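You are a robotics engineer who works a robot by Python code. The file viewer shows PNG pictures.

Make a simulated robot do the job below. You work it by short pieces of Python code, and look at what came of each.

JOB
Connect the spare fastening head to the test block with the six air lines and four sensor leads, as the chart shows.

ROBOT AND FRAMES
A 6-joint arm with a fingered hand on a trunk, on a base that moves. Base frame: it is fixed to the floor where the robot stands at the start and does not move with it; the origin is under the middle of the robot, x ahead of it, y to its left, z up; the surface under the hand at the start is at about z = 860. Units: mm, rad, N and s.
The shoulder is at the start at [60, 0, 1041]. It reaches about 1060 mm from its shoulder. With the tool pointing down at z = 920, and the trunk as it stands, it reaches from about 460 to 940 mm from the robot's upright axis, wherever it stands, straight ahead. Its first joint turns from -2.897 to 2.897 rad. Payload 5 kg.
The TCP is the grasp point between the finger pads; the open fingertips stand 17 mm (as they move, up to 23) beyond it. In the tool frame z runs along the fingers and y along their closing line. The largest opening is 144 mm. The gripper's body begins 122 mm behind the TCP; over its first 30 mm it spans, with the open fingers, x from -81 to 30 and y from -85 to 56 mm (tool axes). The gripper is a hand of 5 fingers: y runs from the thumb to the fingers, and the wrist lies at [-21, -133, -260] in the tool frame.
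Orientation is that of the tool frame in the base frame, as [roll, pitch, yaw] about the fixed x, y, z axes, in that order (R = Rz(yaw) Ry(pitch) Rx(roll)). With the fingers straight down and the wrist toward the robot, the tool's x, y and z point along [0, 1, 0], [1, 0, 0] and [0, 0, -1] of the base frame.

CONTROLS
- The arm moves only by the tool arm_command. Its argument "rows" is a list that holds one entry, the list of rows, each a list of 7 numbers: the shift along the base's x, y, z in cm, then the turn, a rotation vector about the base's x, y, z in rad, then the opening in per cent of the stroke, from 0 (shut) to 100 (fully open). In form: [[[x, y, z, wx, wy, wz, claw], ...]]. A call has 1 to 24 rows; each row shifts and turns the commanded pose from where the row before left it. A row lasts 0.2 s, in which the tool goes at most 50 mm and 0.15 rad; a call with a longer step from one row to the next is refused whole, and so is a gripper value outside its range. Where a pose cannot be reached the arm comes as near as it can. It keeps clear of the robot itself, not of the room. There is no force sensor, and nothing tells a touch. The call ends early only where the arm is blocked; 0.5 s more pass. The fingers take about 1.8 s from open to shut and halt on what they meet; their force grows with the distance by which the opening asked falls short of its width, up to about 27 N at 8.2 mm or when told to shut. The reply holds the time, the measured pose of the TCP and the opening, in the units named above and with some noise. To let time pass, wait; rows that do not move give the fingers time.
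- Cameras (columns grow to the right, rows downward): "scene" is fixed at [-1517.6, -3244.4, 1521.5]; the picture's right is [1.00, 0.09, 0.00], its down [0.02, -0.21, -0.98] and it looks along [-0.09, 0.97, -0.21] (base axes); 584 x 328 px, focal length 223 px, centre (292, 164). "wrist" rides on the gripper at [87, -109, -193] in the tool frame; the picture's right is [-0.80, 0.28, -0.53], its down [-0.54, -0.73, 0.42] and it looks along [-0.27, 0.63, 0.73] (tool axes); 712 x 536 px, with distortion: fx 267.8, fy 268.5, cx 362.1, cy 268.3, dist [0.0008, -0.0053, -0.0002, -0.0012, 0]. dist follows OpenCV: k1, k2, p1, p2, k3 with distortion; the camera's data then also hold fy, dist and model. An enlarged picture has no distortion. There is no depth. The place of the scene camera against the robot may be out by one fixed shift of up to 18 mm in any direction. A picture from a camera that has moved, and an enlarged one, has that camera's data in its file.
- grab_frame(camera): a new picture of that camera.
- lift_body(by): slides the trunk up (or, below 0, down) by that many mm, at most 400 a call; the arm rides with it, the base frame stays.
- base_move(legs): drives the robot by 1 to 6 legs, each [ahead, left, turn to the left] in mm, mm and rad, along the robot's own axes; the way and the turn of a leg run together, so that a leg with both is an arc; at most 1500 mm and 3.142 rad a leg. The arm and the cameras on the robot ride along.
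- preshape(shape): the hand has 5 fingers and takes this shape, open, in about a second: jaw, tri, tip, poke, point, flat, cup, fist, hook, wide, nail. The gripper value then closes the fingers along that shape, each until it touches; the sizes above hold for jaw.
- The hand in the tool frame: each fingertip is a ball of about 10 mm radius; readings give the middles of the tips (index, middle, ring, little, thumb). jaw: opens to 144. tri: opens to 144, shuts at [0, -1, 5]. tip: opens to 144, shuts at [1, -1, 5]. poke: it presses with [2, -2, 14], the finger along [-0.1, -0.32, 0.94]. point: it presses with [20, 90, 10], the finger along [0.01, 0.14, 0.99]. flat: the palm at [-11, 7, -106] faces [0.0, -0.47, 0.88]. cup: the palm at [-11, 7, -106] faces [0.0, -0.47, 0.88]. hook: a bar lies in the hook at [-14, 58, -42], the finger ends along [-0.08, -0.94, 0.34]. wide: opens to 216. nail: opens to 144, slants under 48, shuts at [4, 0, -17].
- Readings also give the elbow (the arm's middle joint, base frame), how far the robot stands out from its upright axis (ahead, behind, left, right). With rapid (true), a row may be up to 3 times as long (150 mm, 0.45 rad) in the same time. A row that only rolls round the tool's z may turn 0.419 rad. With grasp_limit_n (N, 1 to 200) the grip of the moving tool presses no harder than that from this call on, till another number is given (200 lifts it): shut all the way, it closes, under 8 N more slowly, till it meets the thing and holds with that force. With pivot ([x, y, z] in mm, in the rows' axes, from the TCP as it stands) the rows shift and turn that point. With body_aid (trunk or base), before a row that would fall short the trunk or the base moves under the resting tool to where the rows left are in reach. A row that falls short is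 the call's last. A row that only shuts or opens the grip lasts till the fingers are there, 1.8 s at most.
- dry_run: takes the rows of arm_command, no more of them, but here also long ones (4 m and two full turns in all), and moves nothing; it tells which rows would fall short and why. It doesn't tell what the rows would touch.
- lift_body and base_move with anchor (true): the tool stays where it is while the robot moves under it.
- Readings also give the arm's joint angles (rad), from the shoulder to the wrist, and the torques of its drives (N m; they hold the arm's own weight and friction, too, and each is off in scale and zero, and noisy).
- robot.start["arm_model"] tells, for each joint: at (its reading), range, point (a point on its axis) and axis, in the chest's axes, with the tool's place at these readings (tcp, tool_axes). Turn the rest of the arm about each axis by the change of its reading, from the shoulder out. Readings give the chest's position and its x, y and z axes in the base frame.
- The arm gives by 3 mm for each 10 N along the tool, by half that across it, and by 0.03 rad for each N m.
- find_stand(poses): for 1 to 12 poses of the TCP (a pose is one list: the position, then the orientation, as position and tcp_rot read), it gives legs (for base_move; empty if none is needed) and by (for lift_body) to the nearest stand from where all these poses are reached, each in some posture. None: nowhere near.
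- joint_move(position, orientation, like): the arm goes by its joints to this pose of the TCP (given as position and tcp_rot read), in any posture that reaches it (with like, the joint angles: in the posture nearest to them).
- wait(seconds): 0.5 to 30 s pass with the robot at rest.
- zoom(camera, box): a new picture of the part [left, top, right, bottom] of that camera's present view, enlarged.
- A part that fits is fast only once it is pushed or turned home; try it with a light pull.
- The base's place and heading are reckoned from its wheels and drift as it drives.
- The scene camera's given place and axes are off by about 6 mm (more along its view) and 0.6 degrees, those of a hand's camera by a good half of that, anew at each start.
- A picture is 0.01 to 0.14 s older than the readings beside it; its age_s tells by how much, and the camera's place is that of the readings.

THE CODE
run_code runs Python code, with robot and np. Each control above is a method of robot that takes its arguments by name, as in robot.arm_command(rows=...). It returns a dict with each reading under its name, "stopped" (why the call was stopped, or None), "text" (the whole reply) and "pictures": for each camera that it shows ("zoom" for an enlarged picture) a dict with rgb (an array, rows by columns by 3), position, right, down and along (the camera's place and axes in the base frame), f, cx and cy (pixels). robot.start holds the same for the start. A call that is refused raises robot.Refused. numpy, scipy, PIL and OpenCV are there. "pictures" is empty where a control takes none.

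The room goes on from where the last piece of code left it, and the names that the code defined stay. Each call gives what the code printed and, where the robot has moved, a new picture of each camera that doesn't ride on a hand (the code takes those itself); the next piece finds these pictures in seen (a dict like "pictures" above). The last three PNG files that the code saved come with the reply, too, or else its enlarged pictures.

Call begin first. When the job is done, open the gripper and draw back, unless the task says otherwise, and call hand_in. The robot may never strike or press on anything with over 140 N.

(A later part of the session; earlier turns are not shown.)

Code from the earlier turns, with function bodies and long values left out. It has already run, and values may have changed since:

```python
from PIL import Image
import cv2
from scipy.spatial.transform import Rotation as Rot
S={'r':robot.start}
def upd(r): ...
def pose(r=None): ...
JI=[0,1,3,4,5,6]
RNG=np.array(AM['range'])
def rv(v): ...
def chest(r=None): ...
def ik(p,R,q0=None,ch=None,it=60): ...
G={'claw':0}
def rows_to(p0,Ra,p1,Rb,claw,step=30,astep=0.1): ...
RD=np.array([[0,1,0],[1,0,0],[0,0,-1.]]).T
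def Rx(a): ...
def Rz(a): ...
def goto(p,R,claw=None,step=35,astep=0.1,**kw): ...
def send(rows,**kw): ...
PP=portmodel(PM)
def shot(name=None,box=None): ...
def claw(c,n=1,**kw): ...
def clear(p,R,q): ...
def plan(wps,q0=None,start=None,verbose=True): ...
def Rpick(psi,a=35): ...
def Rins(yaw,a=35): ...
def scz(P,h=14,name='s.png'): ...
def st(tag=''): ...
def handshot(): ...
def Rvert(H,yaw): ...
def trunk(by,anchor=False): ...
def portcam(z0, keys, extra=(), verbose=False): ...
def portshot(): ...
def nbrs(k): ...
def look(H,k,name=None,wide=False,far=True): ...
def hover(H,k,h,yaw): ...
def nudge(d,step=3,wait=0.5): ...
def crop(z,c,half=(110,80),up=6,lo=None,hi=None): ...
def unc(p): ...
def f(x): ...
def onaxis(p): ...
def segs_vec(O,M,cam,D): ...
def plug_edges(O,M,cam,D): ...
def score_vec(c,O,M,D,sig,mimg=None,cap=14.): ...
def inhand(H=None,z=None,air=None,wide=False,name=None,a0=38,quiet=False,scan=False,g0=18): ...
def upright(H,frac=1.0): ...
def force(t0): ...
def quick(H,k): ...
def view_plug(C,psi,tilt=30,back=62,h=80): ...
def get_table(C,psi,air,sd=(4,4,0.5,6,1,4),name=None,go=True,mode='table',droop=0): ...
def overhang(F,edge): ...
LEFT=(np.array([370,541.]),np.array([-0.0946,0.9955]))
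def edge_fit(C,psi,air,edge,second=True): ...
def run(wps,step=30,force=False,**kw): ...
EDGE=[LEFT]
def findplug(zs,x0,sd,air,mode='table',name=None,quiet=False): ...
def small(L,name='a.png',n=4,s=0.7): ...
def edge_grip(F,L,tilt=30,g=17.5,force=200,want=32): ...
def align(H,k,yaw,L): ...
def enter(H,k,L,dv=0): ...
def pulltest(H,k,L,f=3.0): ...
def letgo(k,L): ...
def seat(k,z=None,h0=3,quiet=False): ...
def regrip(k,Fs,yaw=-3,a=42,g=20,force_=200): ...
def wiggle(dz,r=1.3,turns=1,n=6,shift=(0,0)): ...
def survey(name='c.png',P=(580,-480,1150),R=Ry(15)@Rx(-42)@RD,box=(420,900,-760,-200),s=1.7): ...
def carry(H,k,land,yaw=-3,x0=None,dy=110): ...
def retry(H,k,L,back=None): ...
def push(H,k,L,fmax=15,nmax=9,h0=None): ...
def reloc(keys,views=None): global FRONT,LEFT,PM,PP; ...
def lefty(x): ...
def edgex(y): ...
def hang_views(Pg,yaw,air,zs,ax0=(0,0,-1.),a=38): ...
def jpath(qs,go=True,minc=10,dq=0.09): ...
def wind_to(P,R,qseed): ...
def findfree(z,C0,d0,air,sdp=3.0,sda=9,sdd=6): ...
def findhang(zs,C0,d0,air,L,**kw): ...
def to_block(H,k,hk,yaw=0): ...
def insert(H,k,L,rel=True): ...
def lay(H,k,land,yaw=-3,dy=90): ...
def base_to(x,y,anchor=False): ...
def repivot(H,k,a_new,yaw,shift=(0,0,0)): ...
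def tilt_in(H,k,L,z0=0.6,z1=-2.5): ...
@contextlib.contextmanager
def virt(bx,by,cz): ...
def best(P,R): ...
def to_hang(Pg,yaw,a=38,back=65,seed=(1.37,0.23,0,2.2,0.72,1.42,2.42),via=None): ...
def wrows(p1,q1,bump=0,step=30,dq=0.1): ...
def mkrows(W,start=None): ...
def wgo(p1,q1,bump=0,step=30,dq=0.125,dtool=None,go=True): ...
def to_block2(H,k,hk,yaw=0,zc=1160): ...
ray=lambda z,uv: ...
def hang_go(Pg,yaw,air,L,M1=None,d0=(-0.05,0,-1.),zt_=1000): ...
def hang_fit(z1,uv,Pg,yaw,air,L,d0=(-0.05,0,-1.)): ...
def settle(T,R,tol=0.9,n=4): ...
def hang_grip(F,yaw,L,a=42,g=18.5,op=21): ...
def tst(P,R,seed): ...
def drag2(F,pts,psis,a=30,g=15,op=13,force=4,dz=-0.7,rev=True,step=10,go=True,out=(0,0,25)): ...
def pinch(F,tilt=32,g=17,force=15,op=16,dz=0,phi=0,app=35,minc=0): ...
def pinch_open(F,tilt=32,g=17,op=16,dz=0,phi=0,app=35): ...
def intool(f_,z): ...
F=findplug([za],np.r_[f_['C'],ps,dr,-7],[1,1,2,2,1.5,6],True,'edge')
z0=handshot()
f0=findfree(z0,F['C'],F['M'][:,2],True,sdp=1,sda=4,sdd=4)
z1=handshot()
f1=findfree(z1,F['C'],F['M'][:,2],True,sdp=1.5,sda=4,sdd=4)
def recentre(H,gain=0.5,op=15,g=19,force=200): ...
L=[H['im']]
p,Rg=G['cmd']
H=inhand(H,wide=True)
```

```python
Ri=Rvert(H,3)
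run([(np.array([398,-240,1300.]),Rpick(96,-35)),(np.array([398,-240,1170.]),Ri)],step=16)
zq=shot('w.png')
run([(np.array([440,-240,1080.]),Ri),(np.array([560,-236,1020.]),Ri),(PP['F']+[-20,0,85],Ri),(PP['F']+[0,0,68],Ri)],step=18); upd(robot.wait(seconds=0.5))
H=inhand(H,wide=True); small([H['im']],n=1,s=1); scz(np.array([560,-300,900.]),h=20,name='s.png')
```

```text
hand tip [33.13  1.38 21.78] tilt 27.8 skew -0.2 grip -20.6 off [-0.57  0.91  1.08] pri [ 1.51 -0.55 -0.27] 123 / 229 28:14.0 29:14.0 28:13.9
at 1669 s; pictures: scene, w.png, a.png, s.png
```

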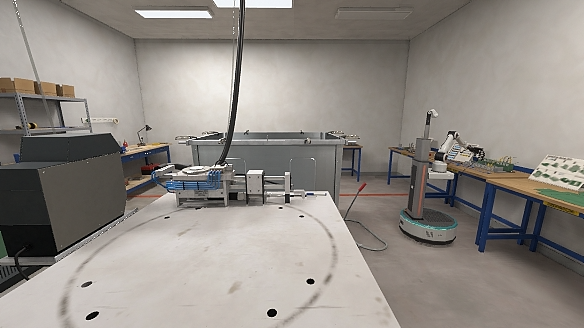

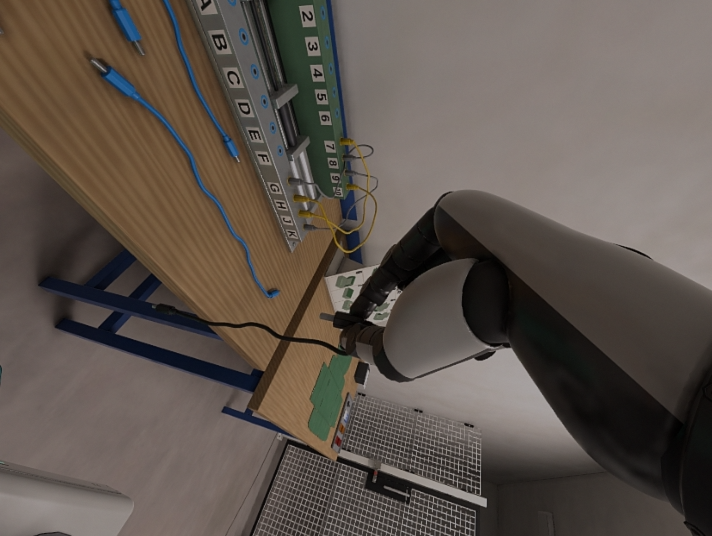

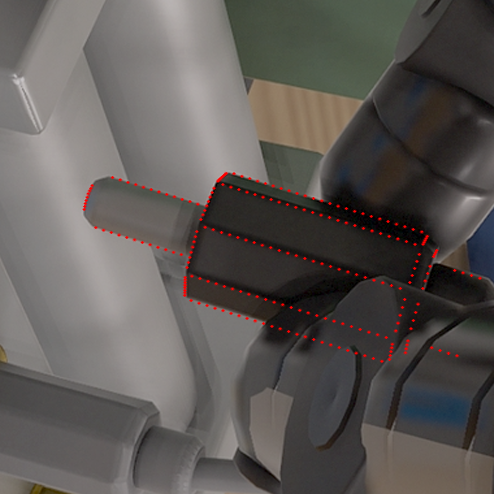

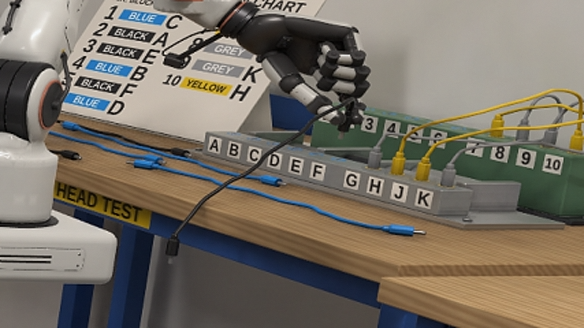

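```python
R=Rvert(H,38); T=PP['F']+[0,0,-13]-R@H['tip']; c=clear(T,R,ik(T,R)[0]); print(c[:3]); assert c[0][0]>3
T=PP['F']+[0,0,22]-R@H['tip']; run([(T,R)],step=10,astep=0.07); upd(robot.wait(seconds=0.5))
H=look(H,'F',wide=True,far=False); small([H['im']],n=1,s=1); shot('w.png')
```

```text
[(7.0, 'head', 'idxmid'), (64.0, 'table', 'cam'), (129.0, 'block', 'midPIP')]
hand tip [31.99  0.5  20.65] tilt 30.2 skew 0.2 grip -20.3 off [ 0.41  0.08 -0.7 ] pri [ 0.14 -0.68  0.7 ] 119 / 220 30:12.0 31:11.8 31:11.8
rings [('F', np.float64(0.76))] dx [-0.56 -0.1  -0.12] [ 0.01 -0.07  0.01] res 0.10771906261138683
tip-port [-1.09  1.34 25.58] depth -1.55 lat 0.76 lean [ 1.47 -1.4 ]
at 1672 s; pictures: scene, a.png, w.png
```

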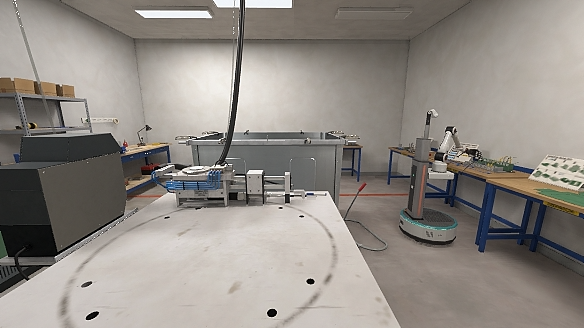

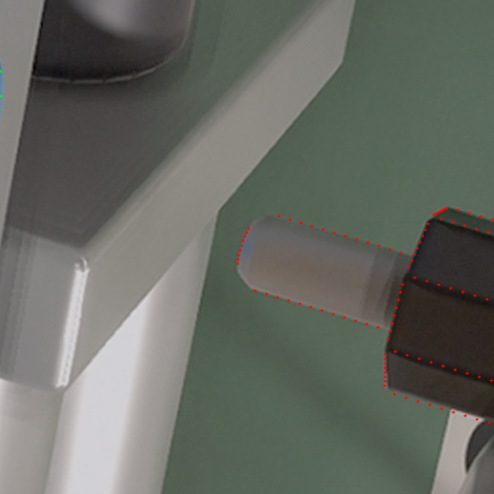

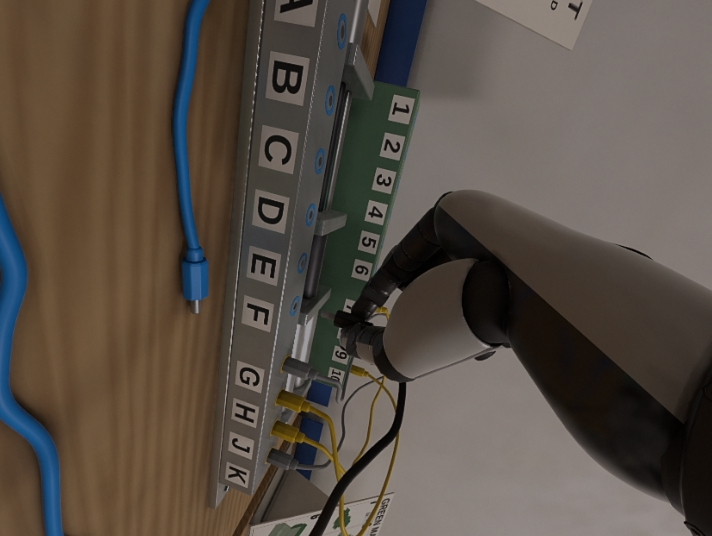

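```python
L=[]; H=align(H,'F',38,L); small(L,n=1,s=1)
```

```text
hand tip [31.96  0.51 20.68] tilt 30.1 skew 0.2 grip -20.3 off [ 0.36  0.11 -0.62] pri [ 0.19 -0.69  0.55] 104 / 220 30:12.2 30:12.2 30:11.9
hand tip [32.26 -1.37 21.02] tilt 30.0 skew -3.3 grip -20.2 off [ 0.68  0.22 -1.15] pri [0.37 1.03 0.14] 129 / 229 29:11.3 30:11.2 30:11.0
rings [('F', np.float64(0.81))] dx [ 0.05 -1.03  0.14] [0.11 0.01 0.02] res 0.16286096793358815
tip-port [-1.75  0.54 16.65] depth -1.82 lat -0.23 lean [-2.98 -1.9 ]
hand tip [30.34 -0.57 22.69] tilt 30.9 skew -2.0 grip -21.0 off [-0.12  0.81  0.26] pri [ 1.36 -0.59  0.68] 123 / 229 32:11.9 31:11.8 31:11.8
rings [('F', np.float64(0.76)), ('B', np.float64(0.68)), ('C', np.float64(0.72)), ('D', np.float64(0.67))] dx [ 0.57 -0.81 -0.08] [0.03 0.04 0.03] res 0.6135547152785976
tip-port [ 2.21  0.55 12.46] depth 1.79 lat 1.41 lean [1.49 0.14]
hand tip [30.9  -0.26 21.81] tilt 31.8 skew -0.2 grip -20.8 off [ 0.55  0.23 -0.88] pri [ 0.38 -0.34  0.46] 102 / 229 32:11.2 32:11.1 36:10.1
rings [('F', np.float64(0.74)), ('B', np.float64(0.58)), ('C', np.float64(0.56)), ('D', np.float64(0.61))] dx [-0.41 -0.19  0.83] [ 0.02 -0.02 -0.05] res 0.3476294359690515
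tip-port [-0.18  0.14  4.02] depth -0.22 lat 0.05 lean [3.55 0.54]
at 1686 s; pictures: scene, a.png
```

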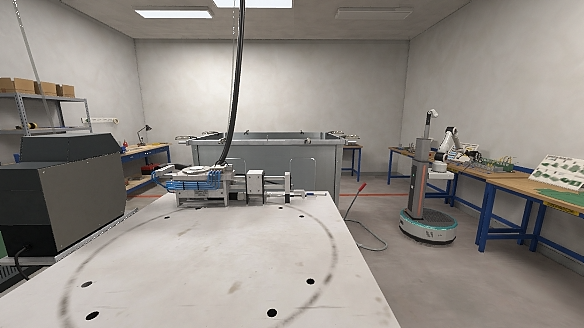

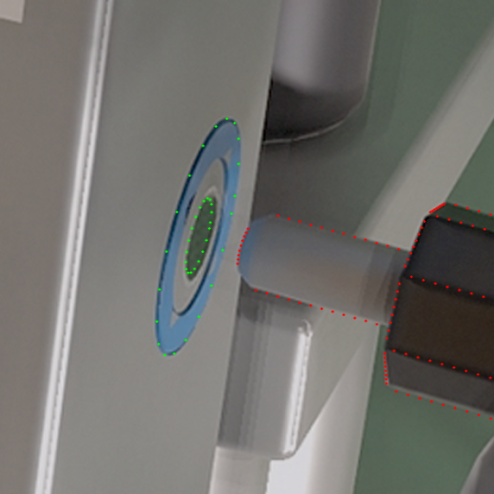

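```python
H=enter(H,'F',L)
for it in range(3):
    if H['e'][2]<-1.3: break
    fz=force(H['t0'])[2]
    if fz<2.5: t0=H['t0']; nudge([0,0,-1.5],step=1.5); H=look(H,'F',far=False); H['t0']=t0; L.append(H['im']); continue
    H=retry(H,'F',L)
small(L,n=3,s=0.9)
```

```text
free [ 721.3 -232.3  951.9] 8.4 [ 0.7 14.2  4.7] [  0.6 -15.7   3.8] [ -1.27 -25.1  -14.41  -1.71   1.25   0.33]
in [ 722.2 -230.4  946.4] 8.4 [ 0.7 14.2  4.7] [ -0.7 -13.4   3.8] [ -1.05 -21.13 -11.08  -0.63   0.7    0.58]
F [1.07 0.7  6.02]
hand tip [28.02 -1.31 25.2 ] tilt 34.9 skew -4.2 grip -20.8 off [-0.64  0.48  0.98] pri [ 0.8  -0.98 -0.38] 143 / 229 36:11.2 36:11.2 36:11.0
rings [('F', np.float64(0.68))] dx [-0.38 -0.27 -0.01] [ 0.03 -0.04  0.01] res 0.08615188135701488
tip-port [ 0.99 -3.17 -0.34] depth 2.19 lat -2.50 lean [ 2.24 -4.47]
in [ 721.8 -229.7  945.3] 8.4 [ 0.7 14.2  4.7] [  0.3 -15.1   4.4] [ -1.67 -24.8  -14.13  -1.66   1.1    0.47]
F [ 0.52 -0.46  0.46]
hand tip [26.68  1.08 27.51] tilt 42.1 skew 1.4 grip -20.6 off [ 0.35  0.27 -0.4 ] pri [ 0.45  0.26 -0.22] 132 / 225 42:11.1 42:11.0 43:10.9
rings [('F', np.float64(0.65))] dx [-0.42 -0.41  0.02] [ 0.05 -0.05  0.01] res 0.09784700287209586
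tip-port [ 4.4  -1.89 -1.92] depth 4.79 lat 0.10 lean [10.94 -6.55]
at 1695 s; pictures: scene, a.png
```

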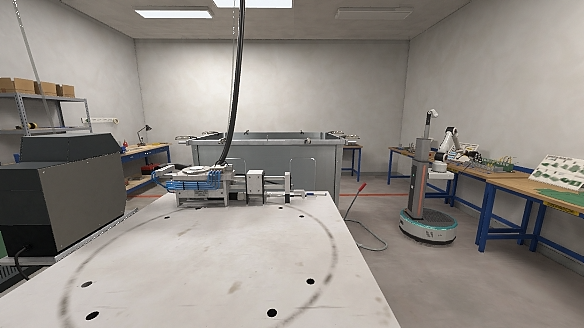

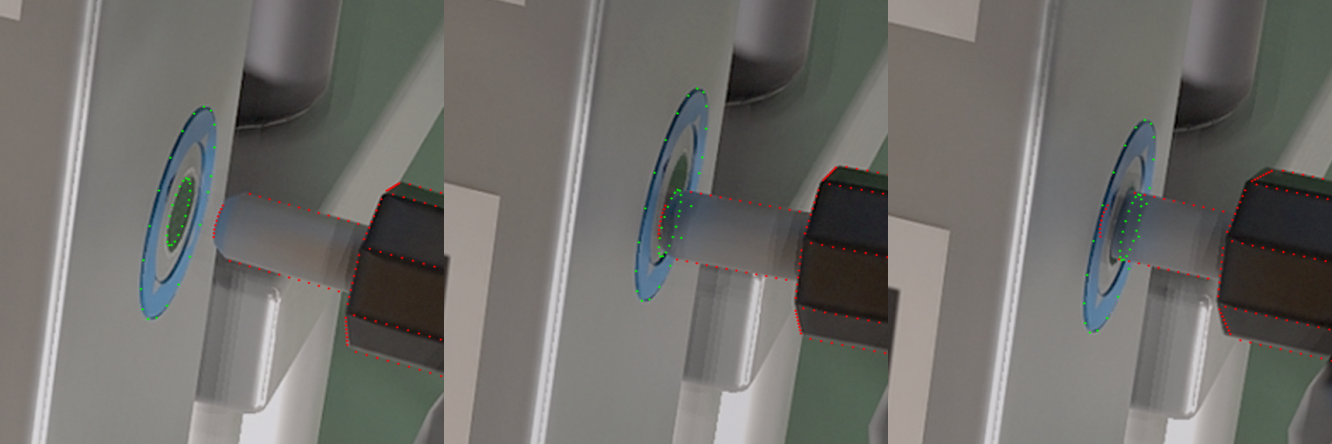

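```python
L=[]; Fs=push(H,'F',L,nmax=8); small(L,n=1,s=1)
```

```text
gap 8.9 lean [-1.34 -1.57] s 9.0 F [ 0.04 -0.72  4.59] z 942.3 tips [0.7, 14.2, 4.7] [-0.2, -14.2, 4.5]
gap 6.5 lean [-2.67 -1.54] s 9.7 F [ 0.7  -0.63  5.75] z 939.3 tips [0.7, 14.2, 4.7] [-0.2, -14.2, 4.5]
gap 5.6 lean [-3.09 -2.51] s 9.6 F [ 1.71 -0.64  8.42] z 938.8 tips [0.7, 14.2, 4.7] [-0.7, -14.3, 3.6]
gap 4.9 lean [-3.06 -3.88] s 9.0 F [ 3.75  0.41 12.22] z 937.7 tips [0.7, 14.2, 4.7] [-0.7, -14.3, 3.6]
gap 4.4 lean [-1.79 -2.87] s 8.7 F [ 4.99 -0.03 13.94] z 937.1 tips [1.7, 15.1, 5.8] [-0.7, -14.3, 3.6]
gap 1.4 lean [-1.22 -0.35] s 9.6 F [ 3.82 -0.03 11.19] z 932.7 tips [1.7, 15.1, 5.8] [-1.9, -12.8, 2.6]
gap -0.9 lean [0.97 3.83] s 7.6 F [ 4.71  0.54 11.16] z 931.2 tips [1.7, 15.1, 5.8] [-2.1, -13.3, 4.2]
at 1711 s; pictures: scene, a.png
```

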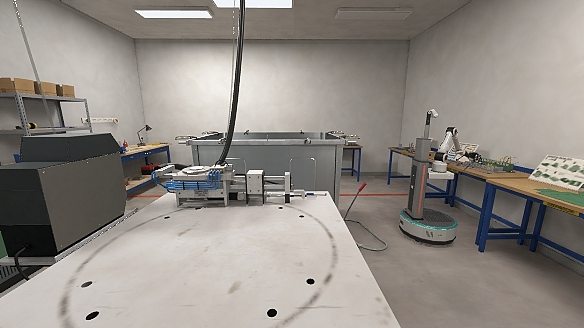

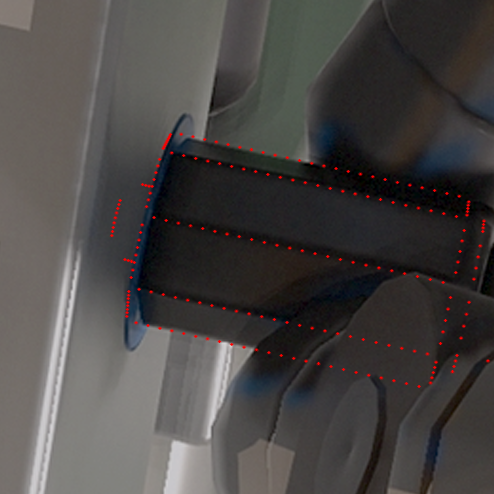

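```python
wiggle(1.5,r=0.6); print(force(H['t0']),pose()[0]); L=[]
pulltest(H,'F',L,f=3); letgo('F',L); Fs=seat('F',h0=0); L.append(Fs['im']); small(L,n=3,s=0.9)
p,R=G['cmd']; run([(p+[-20,20,90],R)]); scz(np.array([560,-300,900.]),h=20,name='s.png')
```

```text
[ 5.84 -0.2  14.33] [ 720.2 -230.9  930.9]
pull 933.2:1.0 932.6:-1.3 934.5:-3.0
seat F gap 0.1 xy [-0.02 -0.29] lean [2.76 1.65] s 13.6
at 1723 s; pictures: scene, a.png, s.png
```

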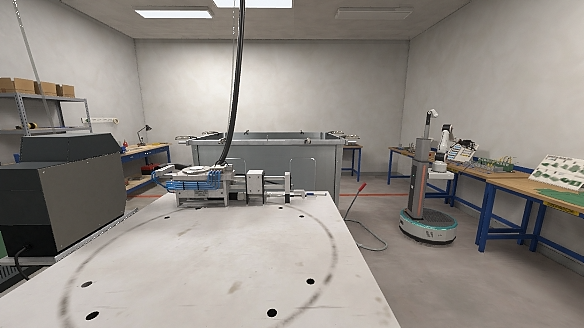

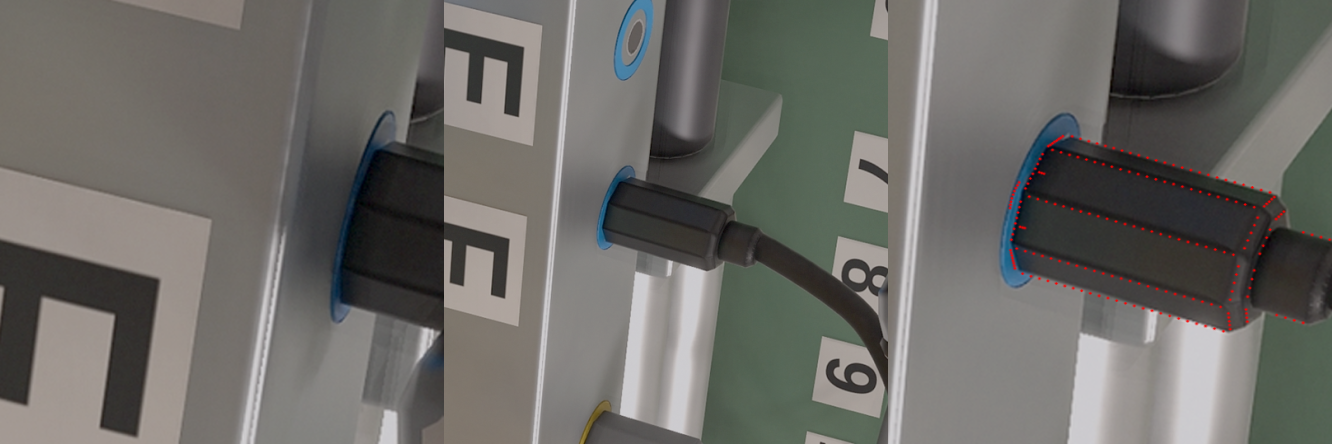

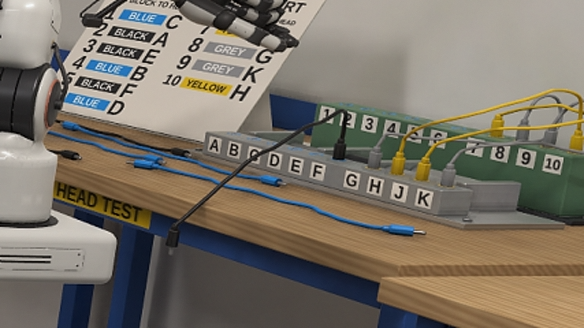

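```python
run([(np.array([560,-150,1150.]),Rins(30,60))])
r=upd(robot.base_move(legs=[[-140.,0.,0.],[0.,590.,0.]])); G['cmd']=None; print(r['robot x, y, heading'],r['stopped'],pose()[0])
trunk(930-chest()[0][2])
run([(np.array([560,150,1130.]),Rins(10,60))])
vw=[(np.array([660,-110,1070.]),Rins(15,55)),(np.array([700,-60,1100.]),Rins(35,55))]
reloc(['A','B','C','D','E','2','3','4','5','6'],vw)
d1=survey('c.png',P=(520,-150,1180),R=Rz(20)@Rx(-25)@RD,box=(380,780,-560,150),s=1.4)
d2=survey('b.png',P=(540,250,1200),R=Rz(20)@Rx(-15)@RD,box=(330,780,-60,620),s=1.4); print(np.array(S['r']['joint angles']))
```

```text
[-117.9, 148.9, -0.016] None [ 426.6  440.6 1152.4]
chest [-112.5, 147.6, 929.3] [ 425.1  441.1 1044.8]
reloc ['A', 'B', 'C', 'D', 'E', '2', 'A', 'B', 'C', 'D', 'E', '2'] shift [-2.4  -2.24] rot -0.41 res 1.78
[-0.24  0.15  0.    1.06 -0.57  1.49 -0.64]
at 1748 s; pictures: scene, c.png, b.png
```

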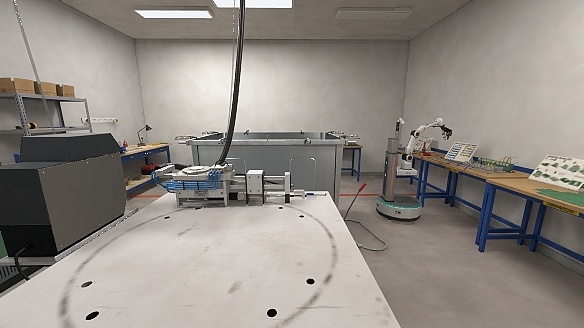

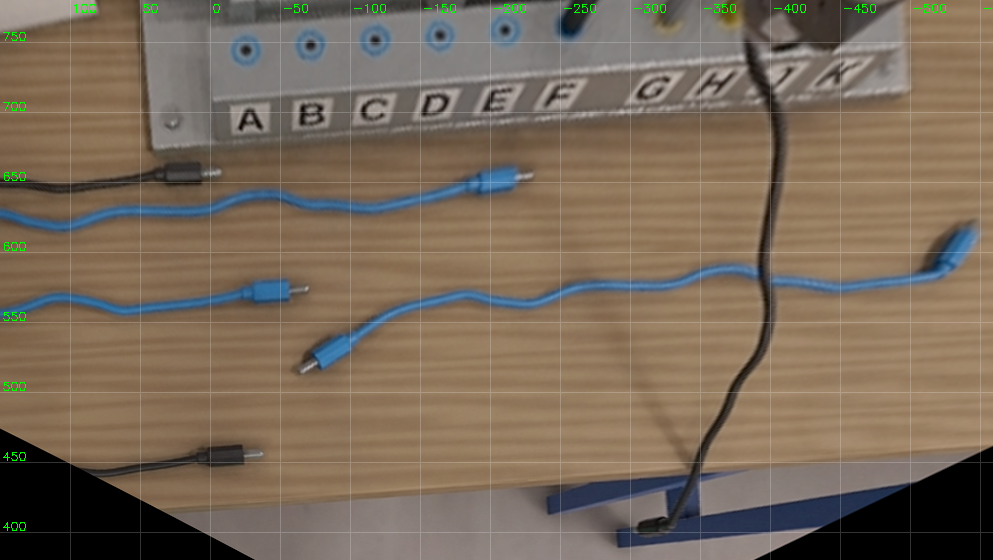

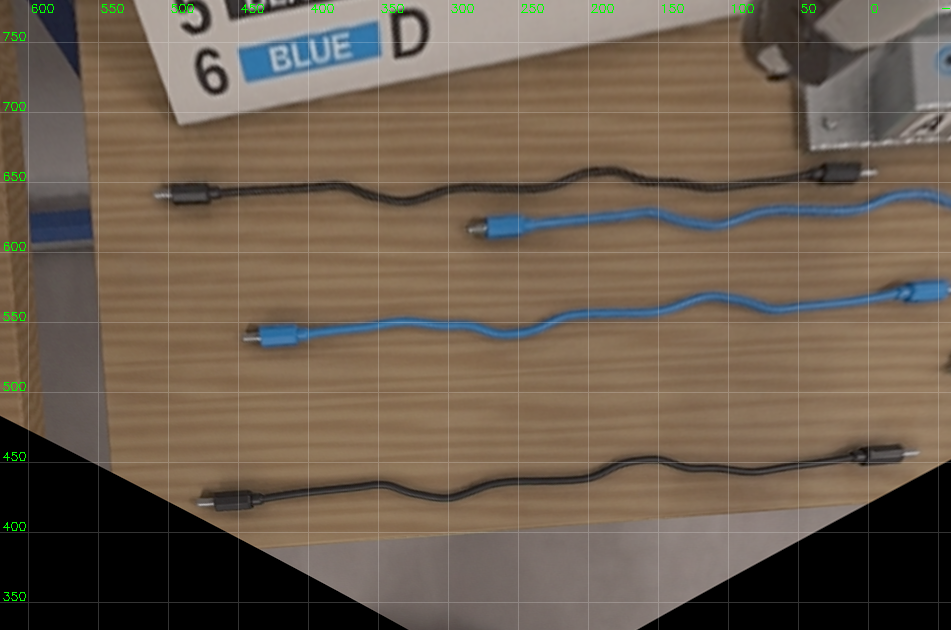

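```python
print(lefty(450),lefty(700),edgex(0),edgex(-450))
F=get_table([422,455],93,True,name='a.png'); print(np.array(S['r']['joint angles']))
ye=lefty(425)+17
print(drag2(F,[(423,485),(425,520),(426,ye)],[93,93,94],rev=False,g=21,go=False))
def carry_wps(p,Rg,k,ya,yaw=38,a=38):
    xe=edgex(ya-100)-48; P=PP[k]; Ri=Rins(0,a); Rf=Rins(yaw,a)
    return [(p+[0,-10,110],Rg),(np.array([max(p[0],470)*0.5+235,p[1]-190,1170.]),Rpick(95,15)),(np.array([450,ya+130,1320.]),Rpick(95,-5)),(np.array([xe,ya,1320.]),Rpick(92,-30)),
        (np.array([xe,ya,1170.]),Ri),(np.array([xe+50,ya+(P[1]-ya)*0.15,1080.]),Rins(12,a)),(np.array([xe+170,ya+(P[1]-ya)*0.5,1025.]),Rins(yaw*0.8,a)),(P+[-20,5,88],Rf)]
Rg=Rpick(94,34); pg=np.array([426,ye,865.]); qg,e=ik(pg,Rg); plan(carry_wps(pg,Rg,'E',-130),q0=qg,start=(pg,Rg))
```

```text
543.9057490273428 562.8405465891414 420.46412209780385 454.54675770904123
plug C [422.71 451.86 866.91] psi 93.2 droop -0.2 roll 0 s 12.3 oh 0.0 160 / 227
[-0.27 -0.17  0.    2.15  0.48  0.56 -0.22]
wp [423.54 442.34 912.97] q [-0.39 -0.12  0.    2.18  0.49  0.4  -0.08] err 0.0 jump 0.08 |j6| 0.40 lim 0.39 (61.0, 'table', 'thIP')
wp [423.54 442.34 889.97] q [-0.39 -0.09  0.    2.21  0.61  0.34 -0.18] err 0.0 jump 0.13 |j6| 0.34 lim 0.35 (38.0, 'table', 'thIP')
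wp [423.54 442.34 877.97] q [-0.39 -0.07  0.    2.23  0.7   0.31 -0.25] err 0.0 jump 0.08 |j6| 0.31 lim 0.34 (26.0, 'table', 'thIP')
wp [423.43 482.47 877.97] q [-0.49 -0.03  0.    2.18  0.5   0.26  0.03] err 0.0 jump 0.29 |j6| 0.26 lim 0.39 (26.0, 'table', 'thIP')
wp [425.43 517.47 877.97] q [-0.56  0.02  0.    2.12  0.28  0.23  0.32] err 0.0 jump 0.28 |j6| 0.23 lim 0.44 (26.0, 'table', 'thIP')
wp [426.48 556.49 877.97] q [-0.63  0.09  0.    2.05  0.09  0.23  0.54] err 0.0 jump 0.22 |j6| 0.23 lim 0.51 (26.0, 'table', 'thIP')
True
wp [426.   549.01 975.  ] q [-0.59 -0.04  0.    1.96  0.16  0.44  0.38] err 0.0 jump 0.24 |j6| 0.22 lim 0.49 (37.0, 'table', 'litPIP')
wp [ 470.    369.01 1170.  ] q [-0.31 -0.04  0.    1.39 -0.28  1.31 -0.08] err 0.0 jump 0.09 |j6| 0.53 lim 0.64 (142.0, 'table', 'thIP')
wp [ 450.    0. 1320.] q [ 0.39  0.33  0.    0.41 -0.56  2.22 -1.19] err 0.0 jump 0.20 |j6| 1.36 lim 0.37 (330.0, 'table', 'thIP')
wp [ 389.88 -130.   1320.  ] q [ 0.49 -0.    0.    0.95 -0.53  1.66 -1.23] err 0.0 jump 0.11 |j6| 1.66 lim 0.49 (461.0, 'table', 'elbow')
wp [ 389.88 -130.   1170.  ] q [ 0.25 -0.35  0.    1.85 -0.92  0.92 -0.56] err 0.0 jump 0.20 |j6| 0.92 lim 0.72 (313.0, 'table', 'idxmid')
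wp [ 439.88 -139.61 1080.  ] q [ 0.36 -0.3   0.    2.02 -0.62  0.48 -0.69] err 0.0 jump 0.11 |j6| 0.48 lim 0.55 (223.0, 'table', 'idxmid')
wp [ 559.88 -162.03 1025.  ] q [ 0.47  0.03  0.    1.84  0.59  0.34 -1.98] err 0.0 jump 0.32 |j6| 0.31 lim 0.57 (156.0, 'head', 'idxmid')
wp [ 700.6  -189.06  998.28] q [ 0.45  0.44  0.    1.37  0.66  0.47 -2.15] err 0.0 jump 0.11 |j6| 0.35 lim 0.81 (75.0, 'head', 'idxmid')
at 1751 s; pictures: scene, a.png
```

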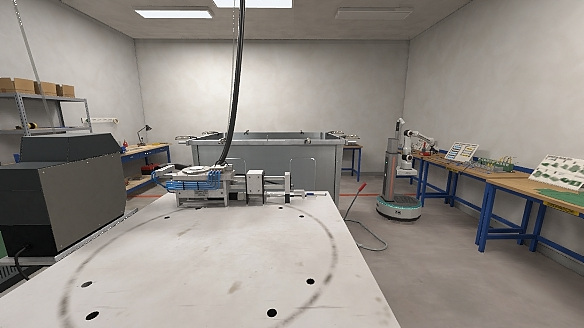

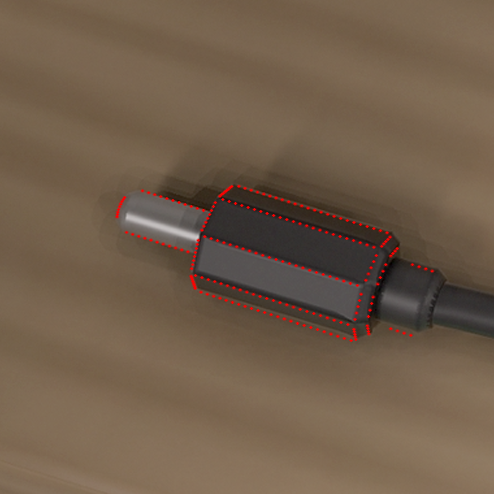

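```python
def plan2(wps,q0,start):
    p0,Ra=start; q=np.array(q0); me=0;m6=9;j2=9;ml=9;mc=(1e9,);mj=0
    for p1,Rb in wps:
        p1=np.array(p1,float); w=Rot.from_matrix(Rb@Ra.T).as_rotvec(); n=int(max(1,np.linalg.norm(p1-p0)/30,np.linalg.norm(w)/0.08))
        for i in range(1,n+1):
            p=p0+(p1-p0)*i/n; R=rv(w*i/n)@Ra; q2,e=ik(p,R,q); me=max(me,e); mj=max(mj,np.abs(q2-q).max()); q=q2; m6=min(m6,abs(q[5])); j2=min(j2,q[1]); ml=min(ml,np.minimum(q-RNG[:,0],RNG[:,1]-q)[JI].min())
        p0,Ra=p1,Rb
    return 'err %.0f m6 %.2f j2 %.2f lim %.2f jump %.2f end6 %.2f'%(me,m6,j2,ml,mj,q[5])
def carry_wps(p,Rg,k,ya,yaw=38,a=38,zt_=1310):
    xe=edgex(ya-100)-46; P=PP[k]; Ri=Rins(0,a); Rf=Rins(yaw,a)
    return [(p+[0,-10,110],Rg),(np.array([max(p[0],470)*0.5+235,p[1]-190,1170.]),Rpick(95,12)),(np.array([450,ya+130,zt_-10.]),Rpick(95,-12)),(np.array([xe,ya,zt_*1.]),Rpick(92,-32)),
        (np.array([xe,ya,1180.]),Ri),(np.array([xe+60,ya+(P[1]-ya)*0.15,1085.]),Rins(12,a)),(np.array([xe+170,ya+(P[1]-ya)*0.5,1025.]),Rins(yaw*0.8,a)),(P+[-20,5,88],Rf)]
for b in ((-118,50,900),(-118,-30,900),(-118,-30,940),(-150,-30,900),(-150,-100,930),(-118,-100,930)):
    with virt(*b):
        out=[]
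        for x in (426,545,640):
            pg=np.array([x,lefty(x)+17,865.]); qg,e=ik(pg,Rg,[-0.7,0.2,0,1.9,0,0.4,0.6]); out.append('x%d q6 %.2f q4 %.2f e%.0f'%(x,qg[5],qg[3],e))
        print(b,out)
        pg=np.array([426,ye,865.]); qg,e=ik(pg,Rg,[-0.7,0.2,0,1.9,0,0.4,0.6])
        for k,ya in (('E',-130),('C',40),('A',200)):
            print('   ',k,plan2(carry_wps(pg,Rg,k,ya)+[(PP[k]+[0,0,25],Rins(38,36))],qg,(pg,Rg)))
```

```text
(-118, 50, 900) ['x426 q6 0.25 q4 1.86 e0', 'x545 q6 0.37 q4 1.50 e0', 'x640 q6 0.56 q4 1.10 e0']
    E err 0 m6 0.22 j2 -0.36 lim 0.55 jump 0.34 end6 0.22
    C err 0 m6 0.12 j2 -0.30 lim 0.26 jump 0.27 end6 0.12
    A err 56 m6 0.19 j2 -0.15 lim 0.23 jump 0.45 end6 0.19
(-118, -30, 900) ['x426 q6 0.34 q4 1.66 e0', 'x545 q6 0.46 q4 1.27 e0', 'x640 q6 0.69 q4 0.78 e0']
    E err 0 m6 0.13 j2 -0.33 lim 0.53 jump 0.23 end6 0.13
    C err 26 m6 0.19 j2 -0.19 lim 0.21 jump 0.32 end6 0.19
    A err 91 m6 0.34 j2 -0.04 lim 0.00 jump 0.60 end6 0.34
(-118, -30, 940) ['x426 q6 0.25 q4 1.70 e0', 'x545 q6 0.37 q4 1.32 e0', 'x640 q6 0.59 q4 0.85 e0']
    E err 0 m6 0.03 j2 -0.34 lim 0.52 jump 0.27 end6 0.03
    C err 0 m6 0.15 j2 -0.19 lim 0.56 jump 0.54 end6 0.15
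    A err 56 m6 0.31 j2 -0.02 lim 0.25 jump 0.40 end6 0.31
(-150, -30, 900) ['x426 q6 0.35 q4 1.58 e0', 'x545 q6 0.51 q4 1.15 e0', 'x640 q6 0.86 q4 0.45 e0']
    E err 1027 m6 0.44 j2 0.29 lim 0.00 jump 0.95 end6 2.86
    C err 986 m6 0.44 j2 0.29 lim 0.00 jump 0.79 end6 2.86
    A err 105 m6 0.35 j2 0.04 lim 0.20 jump 0.46 end6 0.35
(-150, -100, 930) ['x426 q6 0.40 q4 1.38 e0', 'x545 q6 0.59 q4 0.88 e0', 'x640 q6 0.99 q4 0.10 e33']
    E err 0 m6 0.16 j2 -0.19 lim 0.53 jump 0.36 end6 0.16
    C err 968 m6 0.47 j2 0.44 lim 0.00 jump 0.77 end6 2.86
    A err 875 m6 0.47 j2 0.44 lim 0.00 jump 0.65 end6 2.86
(-118, -100, 930) ['x426 q6 0.39 q4 1.47 e0', 'x545 q6 0.52 q4 1.04 e0', 'x640 q6 1.05 q4 0.03 e8']
    E err 0 m6 0.14 j2 -0.28 lim 0.57 jump 0.51 end6 0.14
    C err 79 m6 0.29 j2 -0.08 lim 0.00 jump 1.15 end6 0.29
    A err 103 m6 0.45 j2 0.08 lim 0.00 jump 0.60 end6 0.45
at 1751 s; pictures: none, as the robot has not moved
```

```python
for b in ((-118,149,900),(-118,149,870),(-140,200,890),(-130,280,890),(-130,350,890)):
    with virt(*b):
        out=[]
        for x in (426,545,640):
            pg=np.array([x,lefty(x)+17,865.]); qg,e=ik(pg,Rg,[-0.7,0.2,0,1.9,0,0.4,0.6]); out.append('x%d q6 %.2f q4 %.2f e%.0f'%(x,qg[5],qg[3],e))
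        print(b,out)
        pg=np.array([426,ye,865.]); qg,e=ik(pg,Rg,[-0.5,0.1,0,2,0,0.3,0.5])
        for k,ya in (('E',-130),('C',40),('A',200)):
            print('   ',k,plan2(carry_wps(pg,Rg,k,ya,zt_=1300)+[(PP[k]+[0,0,25],Rins(38,36))],qg,(pg,Rg)))
```

```text
(-118, 149, 900) ['x426 q6 0.22 q4 2.06 e0', 'x545 q6 0.36 q4 1.71 e0', 'x640 q6 0.51 q4 1.34 e0']
    E err 0 m6 0.32 j2 -0.32 lim 0.53 jump 0.32 end6 0.38
    C err 0 m6 0.24 j2 -0.37 lim 0.54 jump 0.34 end6 0.24
    A err 49 m6 0.12 j2 -0.27 lim 0.19 jump 0.37 end6 0.12
(-118, 149, 870) ['x426 q6 0.30 q4 2.02 e0', 'x545 q6 0.43 q4 1.67 e0', 'x640 q6 0.58 q4 1.30 e0']
    E err 1071 m6 0.41 j2 -0.09 lim 0.00 jump 1.26 end6 2.83
    C err 1088 m6 0.41 j2 -0.09 lim 0.00 jump 1.09 end6 2.81
    A err 49 m6 0.20 j2 -0.27 lim 0.00 jump 1.02 end6 0.20
(-140, 200, 890) ['x426 q6 0.32 q4 2.07 e0', 'x545 q6 0.44 q4 1.70 e0', 'x640 q6 0.59 q4 1.32 e0']
    E err 1038 m6 0.41 j2 -0.09 lim 0.00 jump 1.09 end6 2.86
    C err 0 m6 0.35 j2 -0.32 lim 0.36 jump 0.38 end6 0.35
    A err 994 m6 0.41 j2 -0.09 lim 0.00 jump 0.75 end6 2.86
(-130, 280, 890) ['x426 q6 0.45 q4 2.19 e0', 'x545 q6 0.52 q4 1.82 e0', 'x640 q6 0.63 q4 1.46 e0']
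    E err 1021 m6 0.52 j2 -0.19 lim 0.00 jump 1.02 end6 2.86
    C err 0 m6 0.42 j2 -0.34 lim 0.36 jump 0.34 end6 0.48
    A err 0 m6 0.33 j2 -0.36 lim 0.39 jump 0.38 end6 0.33
(-130, 350, 890) ['x426 q6 0.60 q4 2.22 e0', 'x545 q6 0.63 q4 1.86 e0', 'x640 q6 0.71 q4 1.51 e0']
    E err 1010 m6 0.67 j2 -0.21 lim 0.00 jump 1.22 end6 2.86
    C err 1051 m6 0.67 j2 -0.21 lim 0.00 jump 1.16 end6 2.86
    A err 0 m6 0.38 j2 -0.38 lim 0.39 jump 0.44 end6 0.46
at 1751 s; pictures: none, as the robot has not moved
```

```python
trunk(870-chest()[0][2],True)
F=get_table(F['C'],F['psi'],True); EDGE[0]=LEFT
ye=lefty(425)+16
z=drag2(F,[(423,485),(425,520),(426,ye)],[93,93,94],rev=False,g=21); L=[cv2.resize(z['rgb'][:,86:625],(494,494))]
F=get_table([426,ye+7],94,True,mode='edge',sd=(3,5,1.5,6,5,10),droop=10); L.append(F['im']); small(L,n=2,s=1)
```

```text
chest [-111.4, 147.8, 870.1] [432.8 394.  944.7]
plug C [421.49 450.39 866.9 ] psi 93.2 droop -0.3 roll 0 s 12.2 oh 0.0 165 / 227
settle 1 [ 0.38  0.53 -1.17 -0.04  0.13 -0.02]
down [423.5 441.2 879. ] 18.6 [ 0.6 18.3  4.7] [  1.6 -21.    5.3] [ -0.86 -14.27 -16.47   0.31  -1.86   0.  ]
shut [423.4 441.  879.1] 4.9 [ 1.  13.   6.7] [  0.1 -14.9   4.7] [ -1.06 -14.29 -15.82   0.13  -1.79  -0.03]
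drag [423.5 481.  878.5] 4.8 [ 2.  12.7  6.3] [  0.1 -15.1   5. ] [ -2.13 -14.52 -14.85   0.12  -1.72  -0.06]
drag [424.6 515.3 879.2] 5.3 [ 2.  12.7  6.3] [  0.5 -14.3   4.5] [ -2.18 -15.33 -14.88   0.02  -1.99  -0.05]
drag [427.4 555.6 877.6] 4.3 [2.6 8.9 4.8] [  0.7 -10.3   2.9] [ -1.03 -19.1  -16.51  -0.12  -2.43   0.  ]
plug C [426.98 558.06 862.48] psi 93.1 droop 7.6 roll -3 s 15.7 oh 29.7 171 / 225
at 1769 s; pictures: scene, a.png
```

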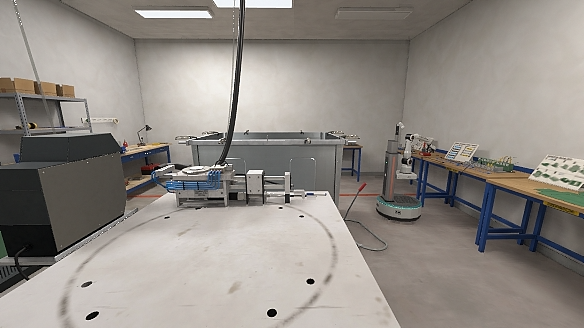

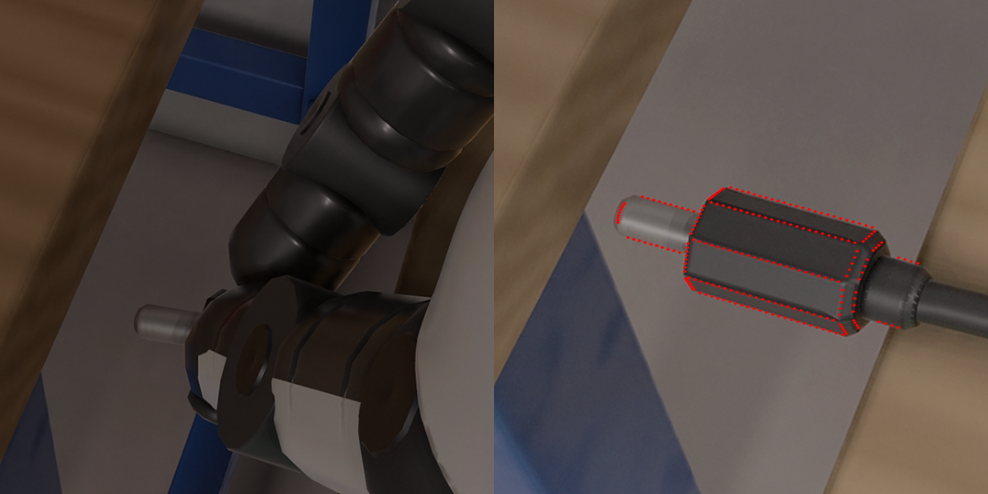

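```python
def recentre(H,gain=0.5,op=15,g=19,force=200,gg=0.75):
    p,R=pose(); Rc=G['cmd'][1]; off=H['off'].copy(); off[1]=0; dv=gain*off-H['M'][:,2]*np.clip(g-abs(H['g']),-5,5)*gg
    claw(op,grasp_limit_n=force); T=p+R@dv; goto(G['cmd'][0]+R@dv,Rc,step=2); upd(robot.wait(seconds=0.5)); settle(T,Rc,tol=0.7); claw(0,n=2); st('shut')
    if S['r']['width']<3: raise RuntimeError('missed')
    return inhand(air=H['air'],a0=H['tilt'],g0=g)
def offn(H): return float(np.hypot(H['off'][0],H['off'][2]))
def edge_grip2(F,L,tilt=34,g=18.5,want=37):
    g1=min(g,F['oh']-14.5); T,R=pinch_open(F,tilt=tilt,g=g1,dz=0.5,app=25); claw(0,n=2,grasp_limit_n=5); st('shut')
    if S['r']['width']<3: raise RuntimeError('missed')
    if F['oh']<want-2: goto(G['cmd'][0]+(want-F['oh'])*F['ax']+[0,0,-1.2],R,step=3); upd(robot.wait(seconds=0.5))
    H=inhand(air=F['air'],a0=tilt+F['droop'],g0=g1); L.append(H['im'])
    for i in range(4):
        if offn(H)<1.7 and abs(abs(H['g'])-g)<2.2: break
        H=recentre(H,0.5,force=5,g=g); L.append(H['im'])
    else: raise RuntimeError('not centred')
    claw(0,n=2,grasp_limit_n=200); st('full'); H=inhand(H); L.append(H['im']); return H
L=[]; H=edge_grip2(F,L); small(L,n=3,s=0.9)
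```

```text
settle 2 [-0.3  -0.77  0.04  0.02  0.22 -0.11]
at [427.2 553.3 866.6] 21.5 [ 0.5 22.   5.3] [  0.  -23.3   4.4] [ -1.43 -18.64 -16.81   0.    -2.37   0.06]
shut [427.2 553.2 866.7] 3.8 [ 0.6 11.7  7.1] [ -0.4 -18.1   5.4] [ -1.43 -18.72 -16.88  -0.01  -2.26   0.03]
hand tip [21.68 -3.15 23.57] tilt 44.6 skew -1.2 grip -13.3 off [ 1.97  0.22 -2.  ] pri [ 0.36  0.3  -0.4 ] 130 / 225 44:11.1 44:11.1 44:11.0
settle 3 [-0.17 -0.88  0.43  0.02  0.22 -0.11]
shut [427.  556.4 867.3] 8.9 [ 1.7 15.2  5.4] [ -0.1 -16.4   5.1] [ -1.23 -18.98 -17.04   0.03  -2.38   0.07]
hand tip [22.48  1.04 29.93] tilt 46.4 skew 1.8 grip -18.6 off [-0.94  0.23  0.89] pri [ 0.38  1.04 -0.27] 130 / 225 46:11.6 46:11.4 46:11.4
full [427.  556.4 867.3] 8.6 [ 0.4 14.4  7. ] [ -2.9 -13.9   4. ] [ -1.25 -18.83 -17.02   0.03  -2.33   0.  ]
hand tip [20.76 -1.92 29.93] tilt 47.5 skew -5.1 grip -18.8 off [-0.2   0.34  0.22] pri [ 0.57  0.83 -0.97] 134 / 225 47:11.0 47:11.0 47:10.8
at 1788 s; pictures: scene, a.png
```

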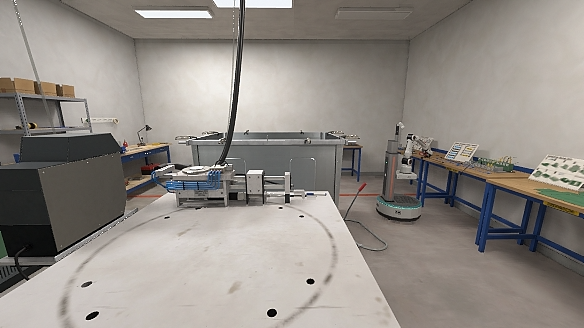

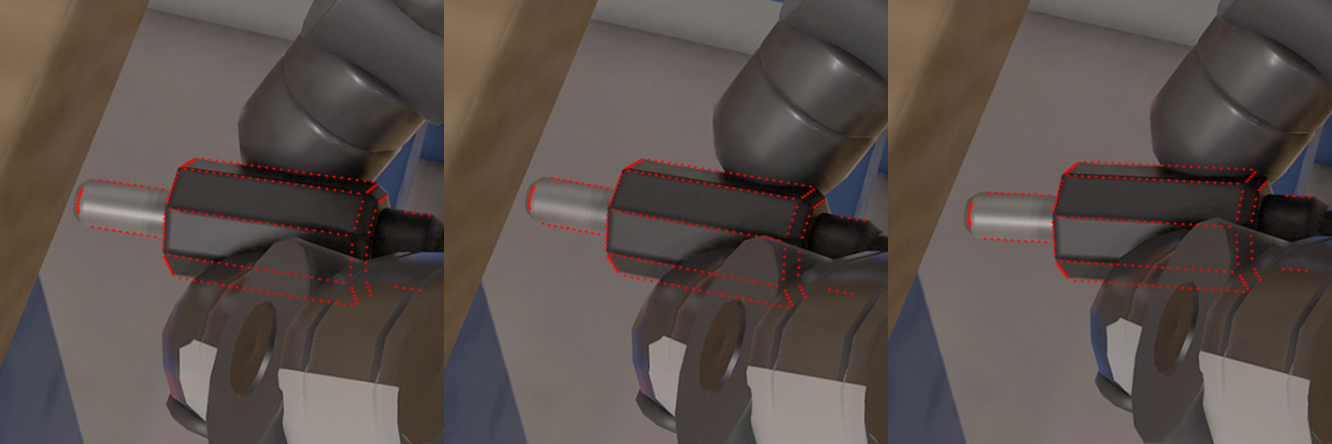

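```python
def flow(wps,steps,astep=0.09):
    ok,q=plan(wps,verbose=False)
    if not ok: plan(wps); raise RuntimeError('plan')
    p0,Ra=G.get('cmd') or pose(); rows=[]
    for (p,R),s in zip(wps,steps): rows+=rows_to(p0,Ra,np.array(p,float),R,G['claw'],s,astep); p0,Ra=np.array(p,float),R
    r=send(rows); G['cmd']=(p0,Ra) if not(r['stopped'] or 'out of reach' in r['text']) else None
    if G['cmd'] is None: print(r['text']); raise RuntimeError('short')
def carry2(H,k,ya,cz=915,yaw=38,a=37,zt_=1305):
    trunk(cz-chest()[0][2]); p,Rg=pose(); W=carry_wps(p-[0,0,30],Rg,k,ya,yaw=yaw,a=a,zt_=zt_)
    ok,q=plan(W,verbose=False)
    if not ok: plan(W); raise RuntimeError('plan')
    flow(W[:4],[25,30,32,22]); zq=shot(); flow(W[4:],[22,22,24,22]); upd(robot.wait(seconds=0.5)); return zq
zq=carry2(H,'E',-125)
H=inhand(H,wide=True); small([H['im']],n=1,s=1); Image.fromarray(zq['rgb']).save('w.png'); scz(np.array([560,-200,900.]),h=20,name='s.png')
```

```text
chest [-111.8, 149.0, 915.0] [427.4 555.5 911. ]
hand tip [27.61 -0.13 24.22] tilt 34.7 skew 1.0 grip -19.2 off [-0.48  0.31  0.69] pri [ 0.52 -0.25  0.14] 111 / 227 35:10.1 35:10.0 36:10.0
at 1805 s; pictures: scene, a.png, w.png, s.png
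```

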